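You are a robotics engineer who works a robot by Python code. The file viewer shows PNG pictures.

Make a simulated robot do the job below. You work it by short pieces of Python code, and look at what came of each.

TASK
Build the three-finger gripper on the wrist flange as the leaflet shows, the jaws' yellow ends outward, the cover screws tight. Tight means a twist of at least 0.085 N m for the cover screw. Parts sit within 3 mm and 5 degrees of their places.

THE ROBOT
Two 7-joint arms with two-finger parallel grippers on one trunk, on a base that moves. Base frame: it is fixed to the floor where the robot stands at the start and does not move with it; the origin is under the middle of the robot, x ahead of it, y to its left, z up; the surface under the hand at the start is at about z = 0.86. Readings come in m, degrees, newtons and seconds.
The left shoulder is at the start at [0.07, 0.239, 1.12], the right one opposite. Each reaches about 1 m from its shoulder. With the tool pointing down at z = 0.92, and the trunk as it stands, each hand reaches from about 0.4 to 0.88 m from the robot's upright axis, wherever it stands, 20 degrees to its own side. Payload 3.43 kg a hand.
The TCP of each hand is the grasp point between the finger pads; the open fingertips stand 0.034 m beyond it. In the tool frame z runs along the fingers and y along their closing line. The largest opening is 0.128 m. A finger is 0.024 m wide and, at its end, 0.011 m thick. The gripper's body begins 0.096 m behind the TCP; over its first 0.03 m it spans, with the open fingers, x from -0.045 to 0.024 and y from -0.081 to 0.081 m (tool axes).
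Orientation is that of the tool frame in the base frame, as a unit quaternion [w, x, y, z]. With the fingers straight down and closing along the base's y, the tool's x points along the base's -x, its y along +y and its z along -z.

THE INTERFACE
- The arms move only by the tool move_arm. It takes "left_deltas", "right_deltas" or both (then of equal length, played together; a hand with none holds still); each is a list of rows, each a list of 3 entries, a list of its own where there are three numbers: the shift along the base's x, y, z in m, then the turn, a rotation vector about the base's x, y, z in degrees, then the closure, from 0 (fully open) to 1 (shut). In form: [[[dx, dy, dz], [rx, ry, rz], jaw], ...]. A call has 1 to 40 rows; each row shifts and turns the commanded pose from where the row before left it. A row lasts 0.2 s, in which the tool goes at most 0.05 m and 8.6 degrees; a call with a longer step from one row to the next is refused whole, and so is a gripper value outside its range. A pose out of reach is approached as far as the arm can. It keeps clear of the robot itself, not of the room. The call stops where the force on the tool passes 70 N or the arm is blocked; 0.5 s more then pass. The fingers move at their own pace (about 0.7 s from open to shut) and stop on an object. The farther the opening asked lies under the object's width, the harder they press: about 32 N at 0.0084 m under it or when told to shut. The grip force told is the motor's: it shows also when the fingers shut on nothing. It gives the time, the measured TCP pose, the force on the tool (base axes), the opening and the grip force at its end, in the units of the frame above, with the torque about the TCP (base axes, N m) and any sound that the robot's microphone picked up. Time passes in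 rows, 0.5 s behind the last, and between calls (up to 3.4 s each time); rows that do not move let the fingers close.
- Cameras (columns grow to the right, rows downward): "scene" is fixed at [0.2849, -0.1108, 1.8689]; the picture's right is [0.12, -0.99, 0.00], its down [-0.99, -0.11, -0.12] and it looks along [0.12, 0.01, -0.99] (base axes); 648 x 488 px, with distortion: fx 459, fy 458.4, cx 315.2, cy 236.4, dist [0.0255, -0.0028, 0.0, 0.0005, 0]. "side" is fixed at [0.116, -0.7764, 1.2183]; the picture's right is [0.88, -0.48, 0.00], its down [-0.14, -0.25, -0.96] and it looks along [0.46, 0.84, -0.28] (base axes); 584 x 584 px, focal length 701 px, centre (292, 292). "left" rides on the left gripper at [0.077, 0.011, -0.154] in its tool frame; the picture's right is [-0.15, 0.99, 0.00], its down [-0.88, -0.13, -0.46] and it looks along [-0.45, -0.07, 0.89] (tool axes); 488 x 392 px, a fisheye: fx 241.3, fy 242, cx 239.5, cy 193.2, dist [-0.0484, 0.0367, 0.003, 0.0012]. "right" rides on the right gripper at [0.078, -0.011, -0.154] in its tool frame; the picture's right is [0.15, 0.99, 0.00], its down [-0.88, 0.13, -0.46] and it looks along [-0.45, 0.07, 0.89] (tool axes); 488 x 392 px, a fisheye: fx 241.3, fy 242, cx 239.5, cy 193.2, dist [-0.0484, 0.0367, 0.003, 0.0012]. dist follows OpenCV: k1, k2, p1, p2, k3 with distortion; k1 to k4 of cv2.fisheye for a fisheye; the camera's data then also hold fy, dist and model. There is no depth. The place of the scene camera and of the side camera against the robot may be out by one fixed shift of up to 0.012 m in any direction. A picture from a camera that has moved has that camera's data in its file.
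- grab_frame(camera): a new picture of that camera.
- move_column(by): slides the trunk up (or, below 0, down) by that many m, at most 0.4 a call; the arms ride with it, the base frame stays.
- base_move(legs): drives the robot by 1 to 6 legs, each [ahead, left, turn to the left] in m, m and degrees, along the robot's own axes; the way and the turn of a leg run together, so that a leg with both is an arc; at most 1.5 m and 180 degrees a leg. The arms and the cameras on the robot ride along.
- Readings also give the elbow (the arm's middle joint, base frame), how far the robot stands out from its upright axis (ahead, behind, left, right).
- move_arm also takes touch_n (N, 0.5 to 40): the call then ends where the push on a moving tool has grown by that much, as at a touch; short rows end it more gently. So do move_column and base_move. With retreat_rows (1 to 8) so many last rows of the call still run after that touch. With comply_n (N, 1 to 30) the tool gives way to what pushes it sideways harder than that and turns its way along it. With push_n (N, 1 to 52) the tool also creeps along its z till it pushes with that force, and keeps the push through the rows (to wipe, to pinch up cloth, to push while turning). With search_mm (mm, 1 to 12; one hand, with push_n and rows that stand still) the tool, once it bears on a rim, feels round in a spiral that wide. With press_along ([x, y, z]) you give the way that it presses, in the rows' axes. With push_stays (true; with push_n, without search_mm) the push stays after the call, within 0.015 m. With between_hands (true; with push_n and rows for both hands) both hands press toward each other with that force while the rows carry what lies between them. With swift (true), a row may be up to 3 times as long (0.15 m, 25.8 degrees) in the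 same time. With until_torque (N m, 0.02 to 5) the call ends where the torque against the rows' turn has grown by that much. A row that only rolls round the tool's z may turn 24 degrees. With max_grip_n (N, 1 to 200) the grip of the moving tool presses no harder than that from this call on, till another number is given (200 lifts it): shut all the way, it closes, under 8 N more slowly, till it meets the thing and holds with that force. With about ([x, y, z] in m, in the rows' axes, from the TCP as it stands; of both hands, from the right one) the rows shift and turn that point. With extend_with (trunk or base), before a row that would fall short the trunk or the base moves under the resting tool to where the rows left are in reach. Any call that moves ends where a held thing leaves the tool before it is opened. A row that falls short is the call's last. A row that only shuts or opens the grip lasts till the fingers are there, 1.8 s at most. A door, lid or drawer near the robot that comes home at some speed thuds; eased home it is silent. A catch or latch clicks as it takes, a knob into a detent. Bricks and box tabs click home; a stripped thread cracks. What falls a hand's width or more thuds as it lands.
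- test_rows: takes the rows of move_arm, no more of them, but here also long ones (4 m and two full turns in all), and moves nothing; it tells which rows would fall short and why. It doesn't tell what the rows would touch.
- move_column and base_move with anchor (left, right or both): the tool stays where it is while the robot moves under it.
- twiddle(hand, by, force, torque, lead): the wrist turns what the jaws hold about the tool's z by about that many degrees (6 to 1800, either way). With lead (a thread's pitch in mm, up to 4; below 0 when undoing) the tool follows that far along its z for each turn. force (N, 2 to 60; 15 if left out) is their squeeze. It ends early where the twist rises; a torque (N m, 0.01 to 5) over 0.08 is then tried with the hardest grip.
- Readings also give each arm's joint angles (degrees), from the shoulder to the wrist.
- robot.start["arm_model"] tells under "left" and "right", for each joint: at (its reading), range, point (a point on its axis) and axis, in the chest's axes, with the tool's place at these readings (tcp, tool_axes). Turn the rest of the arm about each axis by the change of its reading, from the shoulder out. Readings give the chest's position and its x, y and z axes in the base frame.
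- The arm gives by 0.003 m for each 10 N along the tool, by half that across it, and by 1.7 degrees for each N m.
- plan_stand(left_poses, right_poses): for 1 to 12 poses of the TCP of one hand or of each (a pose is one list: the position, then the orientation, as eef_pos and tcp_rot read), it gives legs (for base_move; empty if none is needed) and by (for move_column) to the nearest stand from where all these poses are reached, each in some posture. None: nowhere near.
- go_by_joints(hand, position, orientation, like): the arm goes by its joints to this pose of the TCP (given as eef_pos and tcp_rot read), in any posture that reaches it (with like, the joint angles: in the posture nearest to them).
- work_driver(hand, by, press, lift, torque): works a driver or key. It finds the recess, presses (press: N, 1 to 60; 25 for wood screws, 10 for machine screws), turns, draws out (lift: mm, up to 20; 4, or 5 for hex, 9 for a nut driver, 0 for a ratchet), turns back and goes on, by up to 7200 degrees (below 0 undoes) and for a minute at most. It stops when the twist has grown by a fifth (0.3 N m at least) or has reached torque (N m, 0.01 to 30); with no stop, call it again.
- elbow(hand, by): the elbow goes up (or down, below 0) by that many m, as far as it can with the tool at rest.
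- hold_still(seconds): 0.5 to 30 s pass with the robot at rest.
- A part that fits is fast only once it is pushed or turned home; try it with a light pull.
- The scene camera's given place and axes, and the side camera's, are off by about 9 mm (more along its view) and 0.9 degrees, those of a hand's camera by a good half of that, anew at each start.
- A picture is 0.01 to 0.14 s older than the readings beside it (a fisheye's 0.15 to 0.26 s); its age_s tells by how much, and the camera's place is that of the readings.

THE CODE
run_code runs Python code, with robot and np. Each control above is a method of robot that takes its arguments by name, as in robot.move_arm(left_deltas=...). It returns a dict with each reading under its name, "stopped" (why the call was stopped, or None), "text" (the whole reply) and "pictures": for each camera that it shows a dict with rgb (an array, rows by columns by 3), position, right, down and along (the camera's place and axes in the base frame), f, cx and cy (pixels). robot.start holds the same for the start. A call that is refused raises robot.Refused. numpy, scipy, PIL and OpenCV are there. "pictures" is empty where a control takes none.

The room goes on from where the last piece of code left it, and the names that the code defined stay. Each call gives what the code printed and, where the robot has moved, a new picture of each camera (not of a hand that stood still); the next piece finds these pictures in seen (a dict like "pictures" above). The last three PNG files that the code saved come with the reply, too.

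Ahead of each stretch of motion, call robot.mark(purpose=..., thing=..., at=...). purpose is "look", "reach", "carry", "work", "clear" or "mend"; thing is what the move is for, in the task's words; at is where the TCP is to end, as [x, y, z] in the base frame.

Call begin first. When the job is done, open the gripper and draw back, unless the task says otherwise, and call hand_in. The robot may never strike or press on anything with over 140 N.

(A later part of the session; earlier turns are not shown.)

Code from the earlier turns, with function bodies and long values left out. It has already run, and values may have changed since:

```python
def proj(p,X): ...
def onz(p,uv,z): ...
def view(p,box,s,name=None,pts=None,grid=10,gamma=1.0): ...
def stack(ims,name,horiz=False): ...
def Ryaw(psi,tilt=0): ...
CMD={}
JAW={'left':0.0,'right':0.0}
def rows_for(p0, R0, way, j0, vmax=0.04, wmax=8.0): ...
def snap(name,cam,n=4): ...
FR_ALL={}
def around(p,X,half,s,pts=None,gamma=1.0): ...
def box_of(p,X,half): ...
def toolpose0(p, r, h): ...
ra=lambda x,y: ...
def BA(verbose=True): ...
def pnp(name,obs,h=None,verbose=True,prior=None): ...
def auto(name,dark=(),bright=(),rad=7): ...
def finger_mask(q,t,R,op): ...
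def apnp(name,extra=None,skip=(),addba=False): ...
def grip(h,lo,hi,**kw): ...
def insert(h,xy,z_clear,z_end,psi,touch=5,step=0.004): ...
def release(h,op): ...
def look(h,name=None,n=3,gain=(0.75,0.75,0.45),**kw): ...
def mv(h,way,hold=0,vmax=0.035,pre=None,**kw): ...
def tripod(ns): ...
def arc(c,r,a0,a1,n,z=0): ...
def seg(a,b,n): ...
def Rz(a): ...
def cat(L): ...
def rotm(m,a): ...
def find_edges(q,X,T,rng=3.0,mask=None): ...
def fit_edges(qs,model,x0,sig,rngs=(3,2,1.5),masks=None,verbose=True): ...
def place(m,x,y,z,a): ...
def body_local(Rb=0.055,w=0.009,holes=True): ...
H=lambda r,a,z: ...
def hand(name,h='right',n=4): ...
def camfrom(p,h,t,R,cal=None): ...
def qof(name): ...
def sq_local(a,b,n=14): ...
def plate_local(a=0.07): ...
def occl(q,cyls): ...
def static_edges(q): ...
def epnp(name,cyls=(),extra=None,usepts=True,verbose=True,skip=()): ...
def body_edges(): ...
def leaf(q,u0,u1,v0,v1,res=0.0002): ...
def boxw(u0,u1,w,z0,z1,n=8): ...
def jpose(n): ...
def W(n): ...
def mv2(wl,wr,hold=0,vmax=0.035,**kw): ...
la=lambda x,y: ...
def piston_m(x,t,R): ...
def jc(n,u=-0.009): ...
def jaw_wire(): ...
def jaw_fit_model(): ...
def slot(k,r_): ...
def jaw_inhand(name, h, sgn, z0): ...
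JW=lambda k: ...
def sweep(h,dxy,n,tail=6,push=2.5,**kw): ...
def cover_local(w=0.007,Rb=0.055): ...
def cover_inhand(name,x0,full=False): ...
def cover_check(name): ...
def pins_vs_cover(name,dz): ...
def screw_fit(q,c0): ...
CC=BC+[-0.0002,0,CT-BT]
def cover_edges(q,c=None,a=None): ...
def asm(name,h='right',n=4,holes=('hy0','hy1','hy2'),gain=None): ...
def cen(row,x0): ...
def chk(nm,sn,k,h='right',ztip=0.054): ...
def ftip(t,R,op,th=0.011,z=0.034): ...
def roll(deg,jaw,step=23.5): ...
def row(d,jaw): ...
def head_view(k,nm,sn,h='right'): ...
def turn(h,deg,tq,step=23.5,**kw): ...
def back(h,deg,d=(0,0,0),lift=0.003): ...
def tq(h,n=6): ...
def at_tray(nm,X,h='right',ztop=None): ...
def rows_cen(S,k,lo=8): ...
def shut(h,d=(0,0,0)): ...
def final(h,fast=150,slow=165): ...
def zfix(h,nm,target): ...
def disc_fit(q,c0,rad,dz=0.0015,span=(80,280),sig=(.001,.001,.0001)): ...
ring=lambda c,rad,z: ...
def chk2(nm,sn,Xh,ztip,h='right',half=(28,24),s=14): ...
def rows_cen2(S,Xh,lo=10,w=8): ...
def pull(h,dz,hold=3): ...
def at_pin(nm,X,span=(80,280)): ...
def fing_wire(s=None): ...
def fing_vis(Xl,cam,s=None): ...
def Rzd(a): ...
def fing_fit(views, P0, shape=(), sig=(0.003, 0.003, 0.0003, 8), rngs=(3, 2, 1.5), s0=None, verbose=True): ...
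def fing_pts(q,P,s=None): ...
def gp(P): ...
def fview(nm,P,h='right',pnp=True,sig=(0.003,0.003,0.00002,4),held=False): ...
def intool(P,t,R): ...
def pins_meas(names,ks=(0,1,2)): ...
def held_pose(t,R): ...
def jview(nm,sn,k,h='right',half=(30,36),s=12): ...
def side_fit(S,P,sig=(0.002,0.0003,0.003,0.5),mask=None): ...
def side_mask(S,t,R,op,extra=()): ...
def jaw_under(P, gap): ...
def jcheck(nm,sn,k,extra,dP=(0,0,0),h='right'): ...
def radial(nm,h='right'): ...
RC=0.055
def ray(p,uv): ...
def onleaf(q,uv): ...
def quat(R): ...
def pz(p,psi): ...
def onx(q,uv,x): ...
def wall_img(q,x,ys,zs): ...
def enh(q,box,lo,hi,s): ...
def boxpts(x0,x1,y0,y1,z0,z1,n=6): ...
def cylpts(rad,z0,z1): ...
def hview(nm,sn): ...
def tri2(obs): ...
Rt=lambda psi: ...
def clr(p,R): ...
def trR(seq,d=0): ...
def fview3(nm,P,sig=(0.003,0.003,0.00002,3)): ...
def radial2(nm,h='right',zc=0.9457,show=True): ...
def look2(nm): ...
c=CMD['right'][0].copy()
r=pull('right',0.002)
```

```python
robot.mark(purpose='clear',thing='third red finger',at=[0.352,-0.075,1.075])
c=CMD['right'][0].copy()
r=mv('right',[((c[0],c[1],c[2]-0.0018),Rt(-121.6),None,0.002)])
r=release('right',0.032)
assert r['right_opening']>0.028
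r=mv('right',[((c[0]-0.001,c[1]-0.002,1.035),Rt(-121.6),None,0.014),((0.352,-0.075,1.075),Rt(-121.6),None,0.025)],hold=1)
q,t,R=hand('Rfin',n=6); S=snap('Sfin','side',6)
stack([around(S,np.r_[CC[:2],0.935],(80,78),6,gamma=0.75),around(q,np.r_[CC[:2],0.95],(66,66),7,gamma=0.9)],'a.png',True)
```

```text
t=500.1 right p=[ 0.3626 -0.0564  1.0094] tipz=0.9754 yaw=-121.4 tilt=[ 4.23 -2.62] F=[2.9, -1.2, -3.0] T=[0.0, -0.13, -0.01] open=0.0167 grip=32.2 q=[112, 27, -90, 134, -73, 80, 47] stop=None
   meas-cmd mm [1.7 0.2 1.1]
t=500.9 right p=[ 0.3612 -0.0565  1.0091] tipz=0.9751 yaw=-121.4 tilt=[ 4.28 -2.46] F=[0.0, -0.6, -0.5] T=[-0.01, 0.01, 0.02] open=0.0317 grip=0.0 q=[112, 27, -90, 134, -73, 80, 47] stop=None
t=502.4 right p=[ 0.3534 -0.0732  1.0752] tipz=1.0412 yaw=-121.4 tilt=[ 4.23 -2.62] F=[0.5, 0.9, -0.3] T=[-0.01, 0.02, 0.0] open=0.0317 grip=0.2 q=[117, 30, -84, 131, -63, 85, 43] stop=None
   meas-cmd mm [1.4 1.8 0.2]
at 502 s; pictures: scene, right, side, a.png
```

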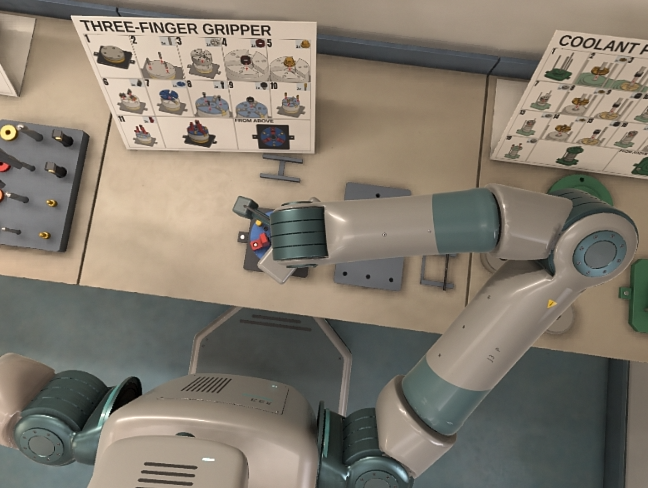

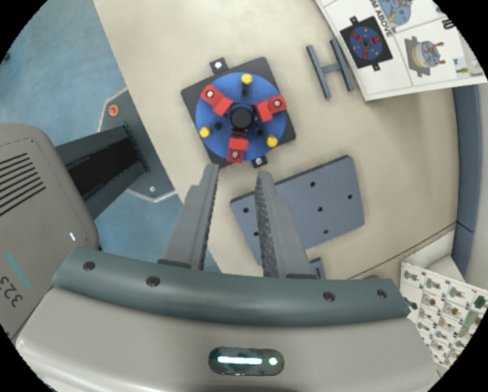

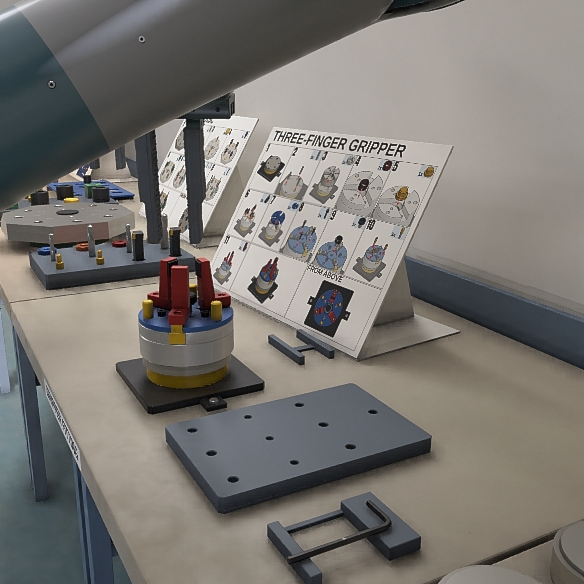

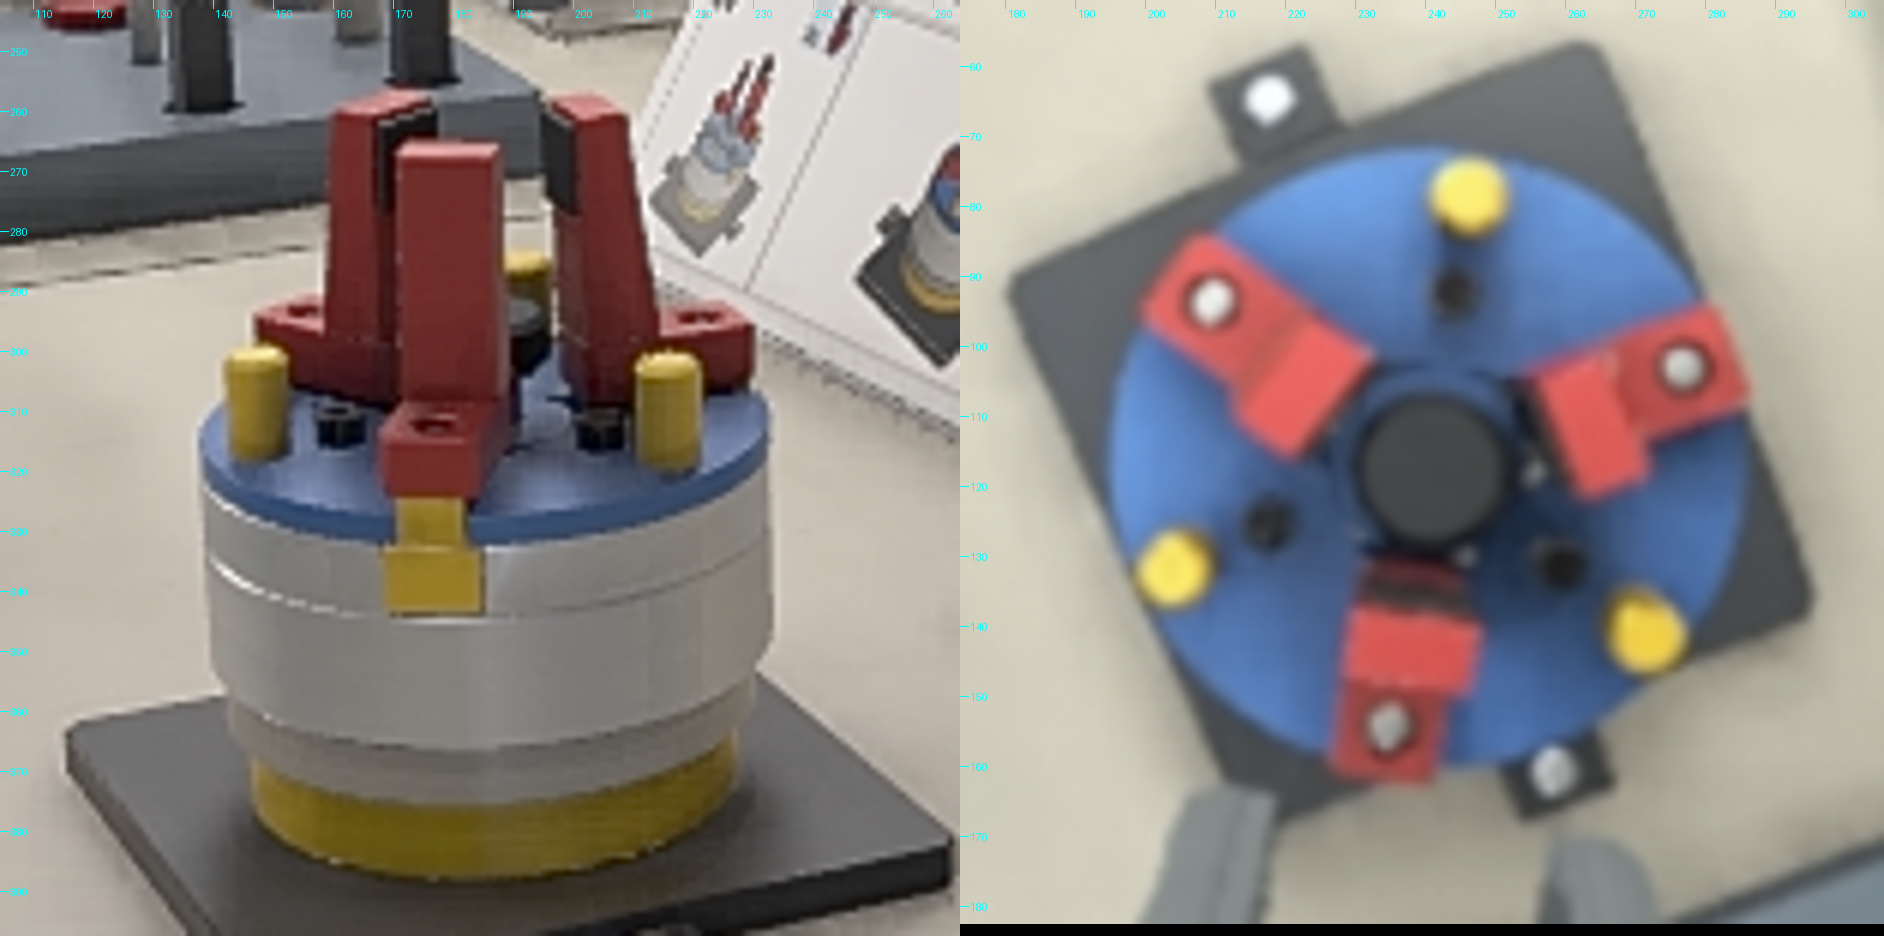

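```python
from scipy.ndimage import label
zc=0.9457
def mdl(x): return cat([arc(x[:2],RC,238.4+120*k+a0,238.4+120*k+a1,10,zc) for k in range(3) for a0,a1 in ((16,46),(74,104))])
c_=fit_edges(q,mdl,CC[:2],[.003,.003],rngs=(4,2,1.5))
def blob(q,X,fn,rad=7):
    uv=proj(q,X)[0]; u,v=np.round(uv).astype(int)
    im=q['rgb'][v-rad:v+rad+1,u-rad:u+rad+1].astype(float); w=fn(im); w=np.clip(w-0.5*(w.max()+np.median(w)),0,None)
    lb,n=label(w>0); l=lb[np.unravel_index(np.argmax(w*np.exp(-((np.mgrid[-rad:rad+1,-rad:rad+1]**2).sum(0))/20)),w.shape)]; w=np.minimum(w,0.5*w.max())*(lb==l)
    yy,xx=np.mgrid[v-rad:v+rad+1,u-rad:u+rad+1]; b=np.array([(w*xx).sum(),(w*yy).sum()])/w.sum()
    return onz(q,b,X[2]).ravel()[:2]
for k in range(3):
    a=np.radians(-1.6+120*k); X=np.r_[c_+0.045*np.array([np.cos(a),np.sin(a)]),0.9575]
    p=blob(q,X,lambda im:im.min(2),5)-c_; print('finger',k,'pin r mm',round(np.linalg.norm(p)*1e3,1),'angle',round(np.degrees(np.arctan2(p[1],p[0])),1))
    a=np.radians(58.4+120*k); X=np.r_[c_+0.045*np.array([np.cos(a),np.sin(a)]),0.966]
    p=blob(q,X,lambda im:im[...,0]+im[...,1]-2*im[...,2],8)-c_; print('   yellow pin r mm',round(np.linalg.norm(p)*1e3,1),'angle',round(np.degrees(np.arctan2(p[1],p[0])),1))
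Ps=[]
for k in range(3):
    a=np.radians(-1.6+120*k); P0=np.r_[c_+0.045*np.array([np.cos(a),np.sin(a)]),0.9485,-1.6+120*k]; Ps.append(P0)
pts=np.vstack([fing_pts(S,P0) for P0 in Ps])
print([k for k in FR_ALL.keys()][-30:])
a=around(S,np.r_[CC[:2],0.945],(62,70),8,pts=pts,gamma=0.75)
b=view(q,(335,0,400,78),12,None)
stack([a,b],'a.png',True)
view(S,(205,135,445,350),6,None).save('b.png')
```

```text
fit [ 0.3776 -0.0288] n 54 med res px 0.11
finger 0 pin r mm 44.9 angle 0.5
   yellow pin r mm 44.9 angle 59.3
finger 1 pin r mm 45.4 angle 118.2
   yellow pin r mm 44.1 angle 177.7
finger 2 pin r mm 44.6 angle -122.4
   yellow pin r mm 44.1 angle -60.2
['Rf15', 'S95', 'C10', 'Rg1', 'S96', 'Rg2', 'SRg2', 'Rg2b', 'SRg2b', 'Rg3', 'SRg3', 'Rg4', 'SRg4', 'Rg5', 'SRg5', 'Rh1', 'Sh1', 'Rh1b', 'Rh2', 'SRh2', 'Rh3', 'SRh3', 'Rh4', 'SRh4', 'Rh5', 'SRh5', 'Rh6', 'SRh6', 'Rfin', 'Sfin']
at 502 s; pictures: a.png, b.png
```

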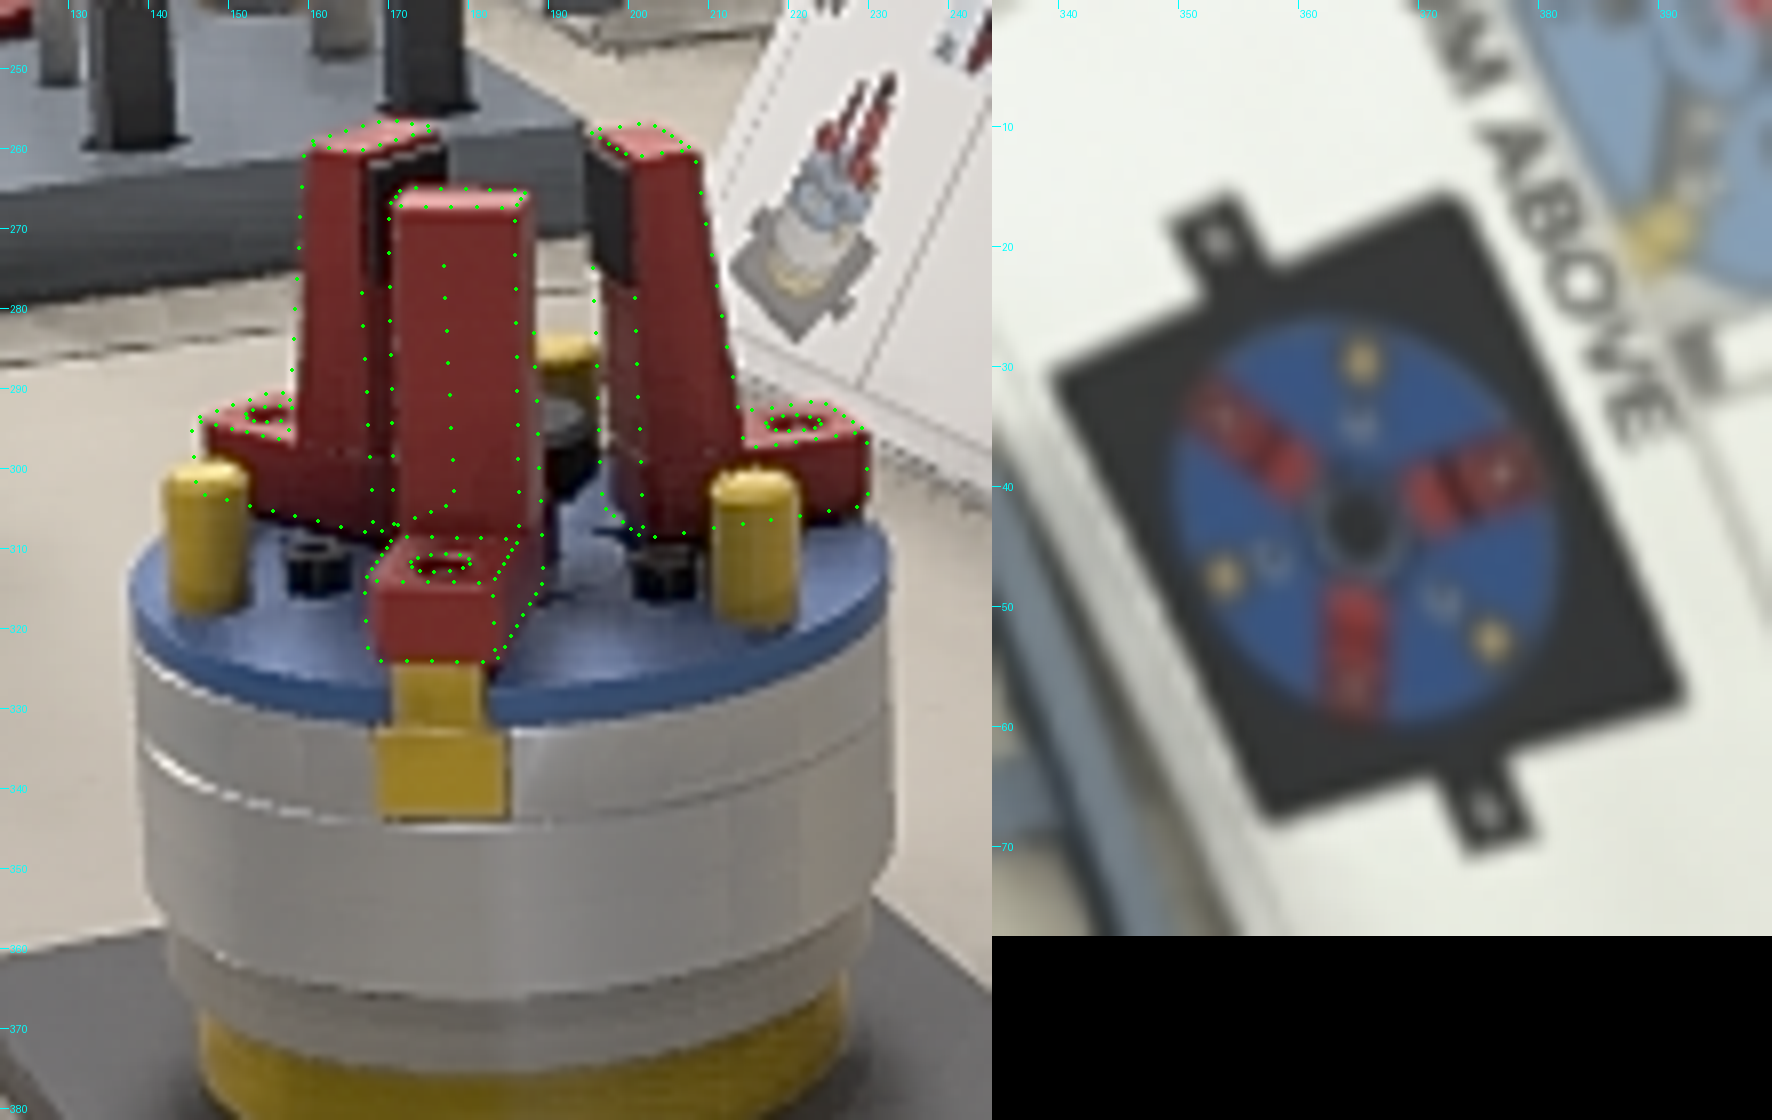

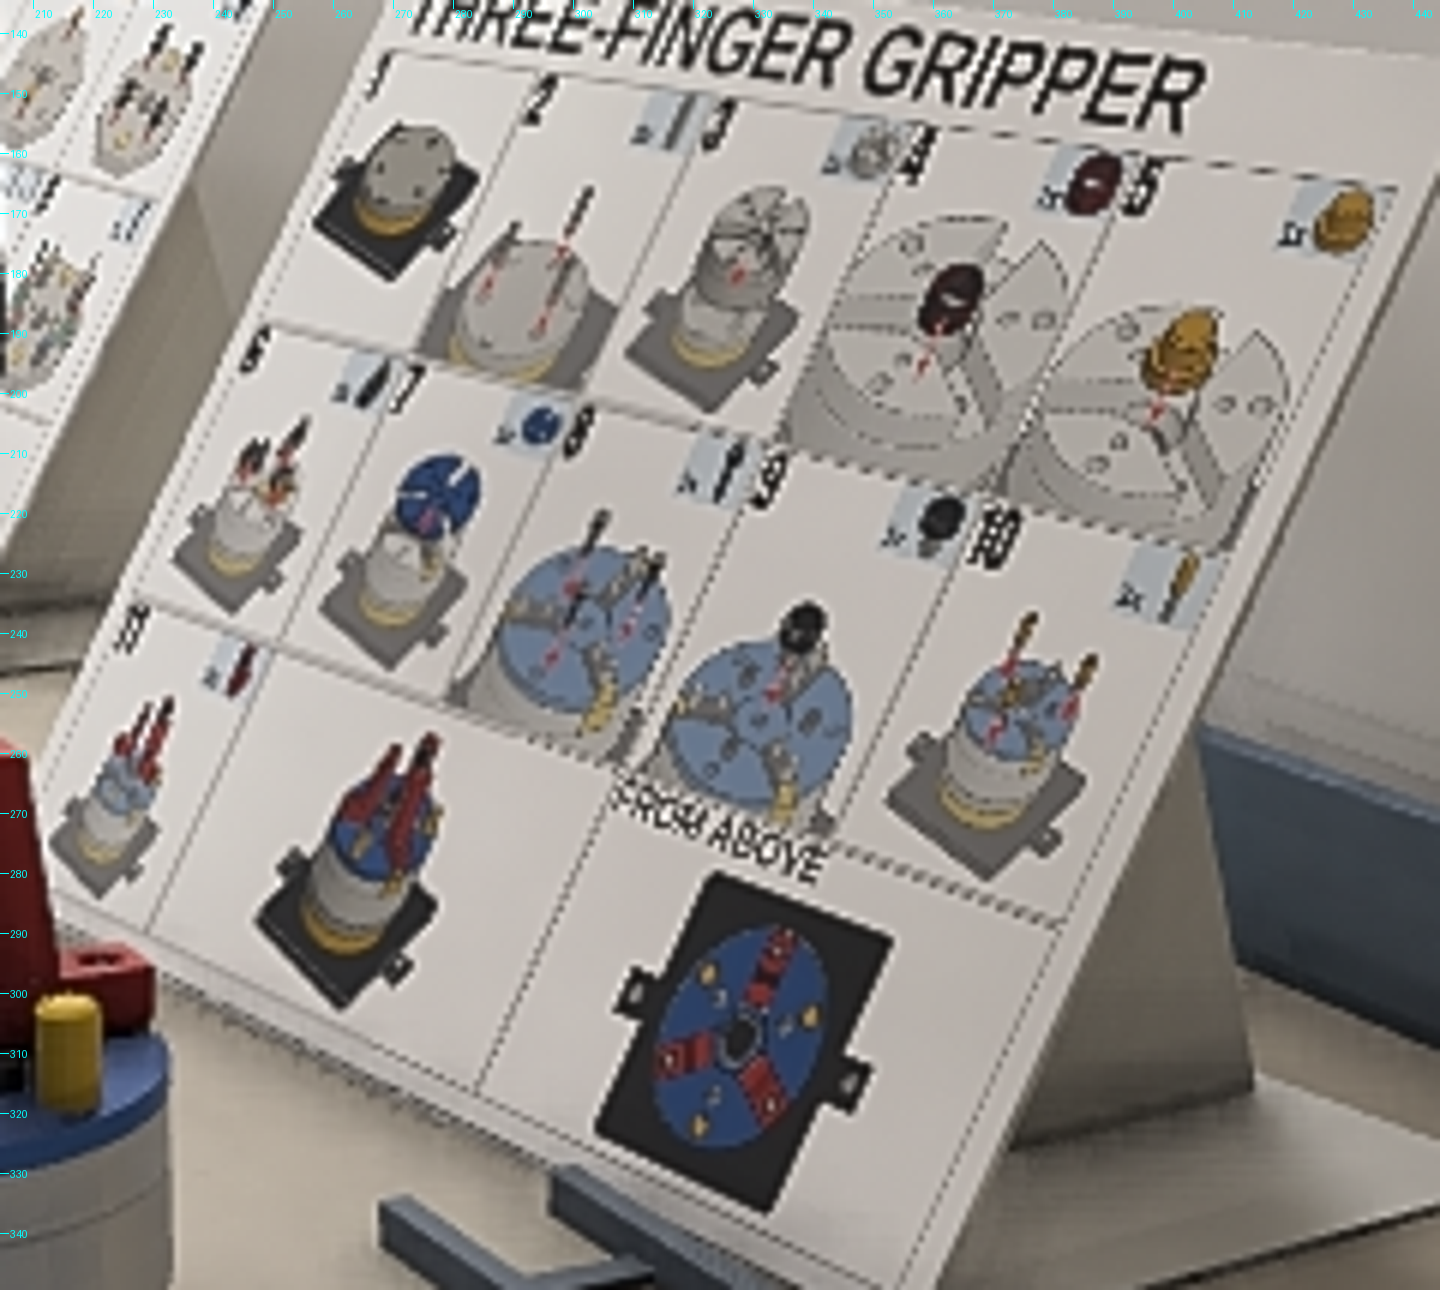

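```python
robot.mark(purpose='clear',thing='three-finger gripper',at=[0.41,-0.32,1.12])
way=[((0.358,-0.115,1.10),Rt(-121.6),0.55,0.03),((0.40,-0.28,1.12),Ryaw(-121.6),0.05,0.045),((0.41,-0.32,1.12),Ryaw(-121.6),0.0,0.025)]
rows,_=rows_for(CMD['right'][0],CMD['right'][1],way,JAW['right']); print(robot.test_rows(right_deltas=rows)['text'])
r=mv('right',way,hold=1)
S2=snap('Send','side',6); C2=snap('Cend','scene',6)
stack([around(S2,np.r_[CC[:2],0.925],(85,85),5,gamma=0.75),around(C2,np.r_[CC[:2],0.93],(48,48),9,gamma=0.8)],'a.png',True)
from PIL import Image
Image.fromarray(np.hstack([robot.start['pictures']['scene']['rgb'],np.clip(C2['rgb'],0,255).astype(np.uint8)])).save('b.png')
```

```text
every row is in reach
t=504.9 right p=[ 0.4113 -0.3192  1.1202] tipz=1.0862 yaw=-121.3 tilt=[0.14 0.21] F=[0.1, 0.1, -0.5] T=[0.01, -0.01, 0.0] open=0.1281 grip=0.0 q=[117, 60, -84, 120, -62, 108, 7] stop=None
   meas-cmd mm [1.3 0.8 0.2]
at 505 s; pictures: scene, right, side, a.png, b.png
```

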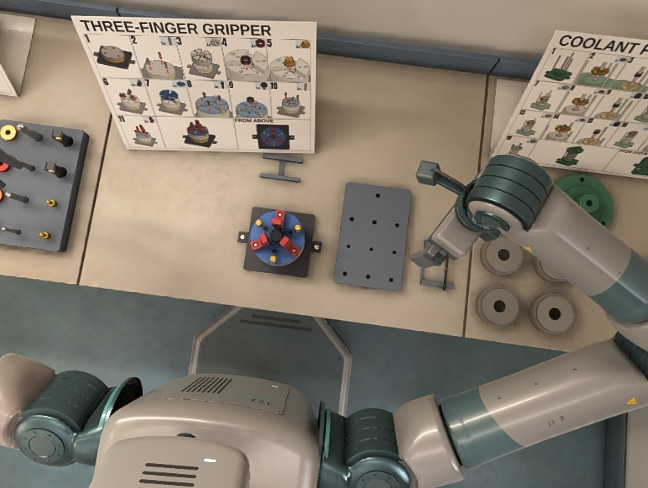

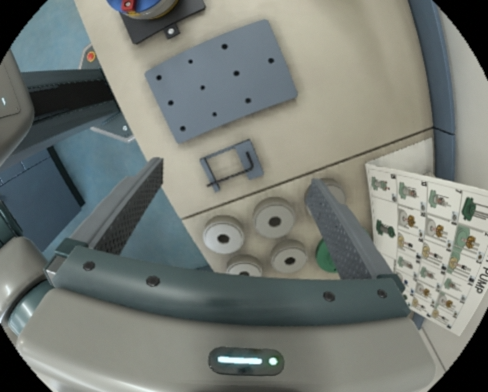

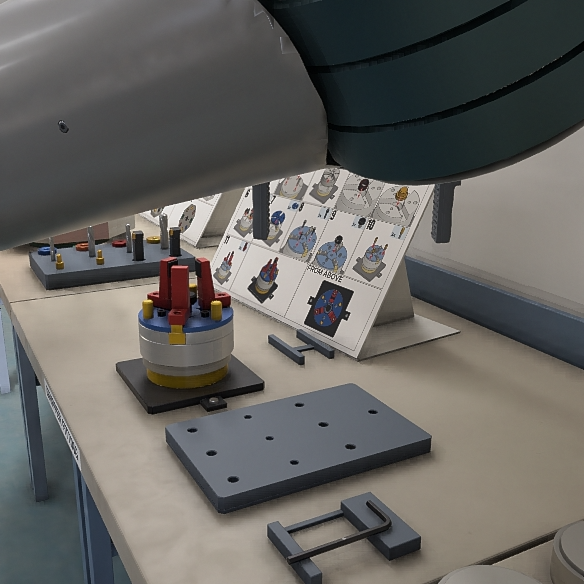

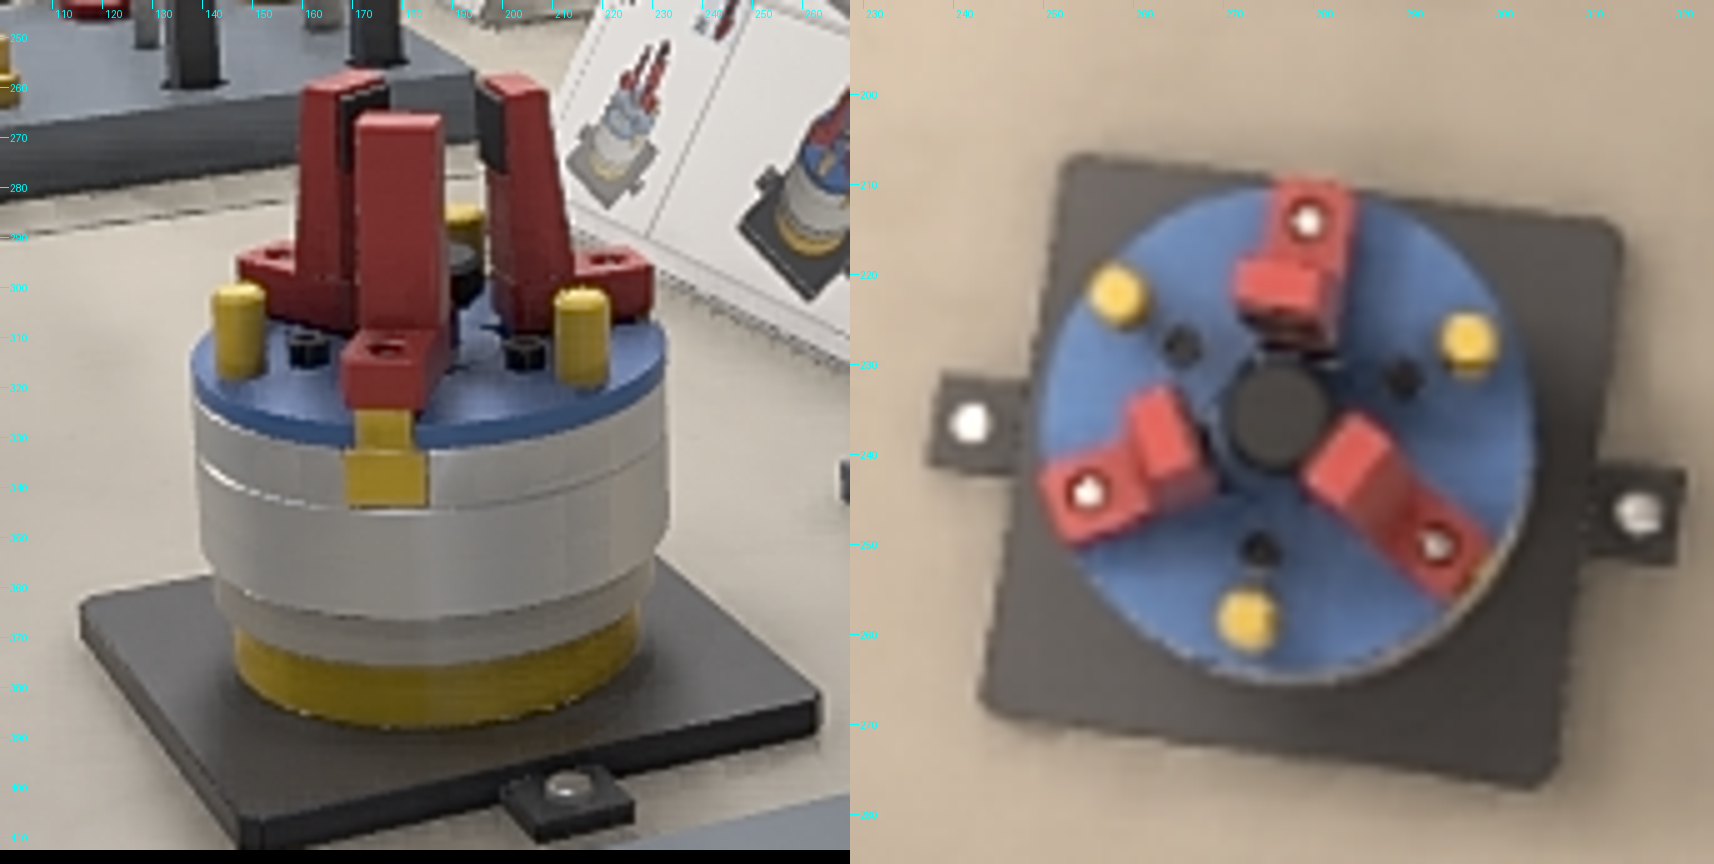

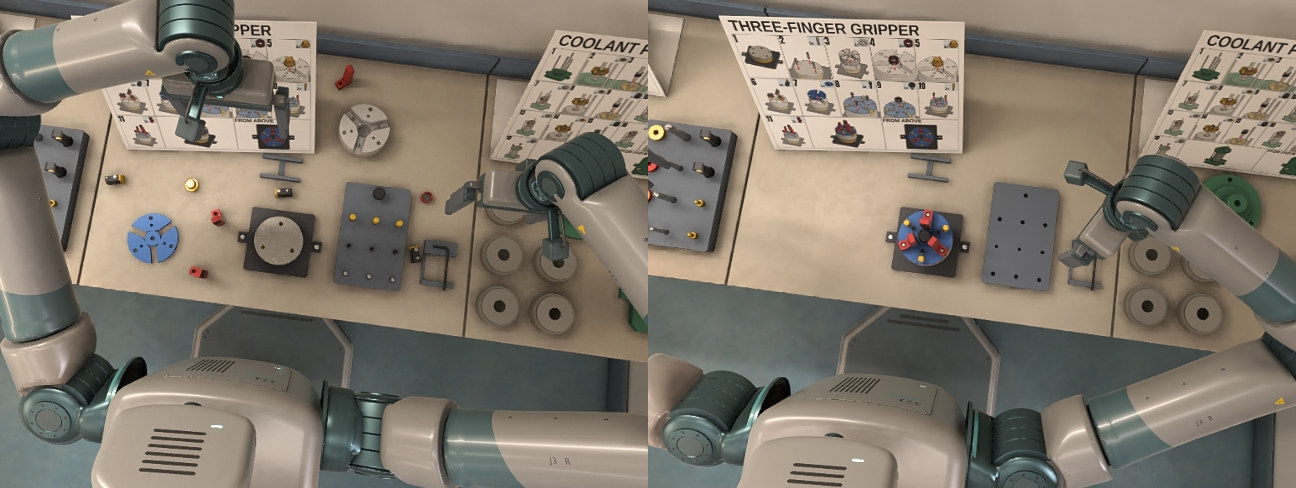

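Request:
hand_in()

```text
Handed in.
```

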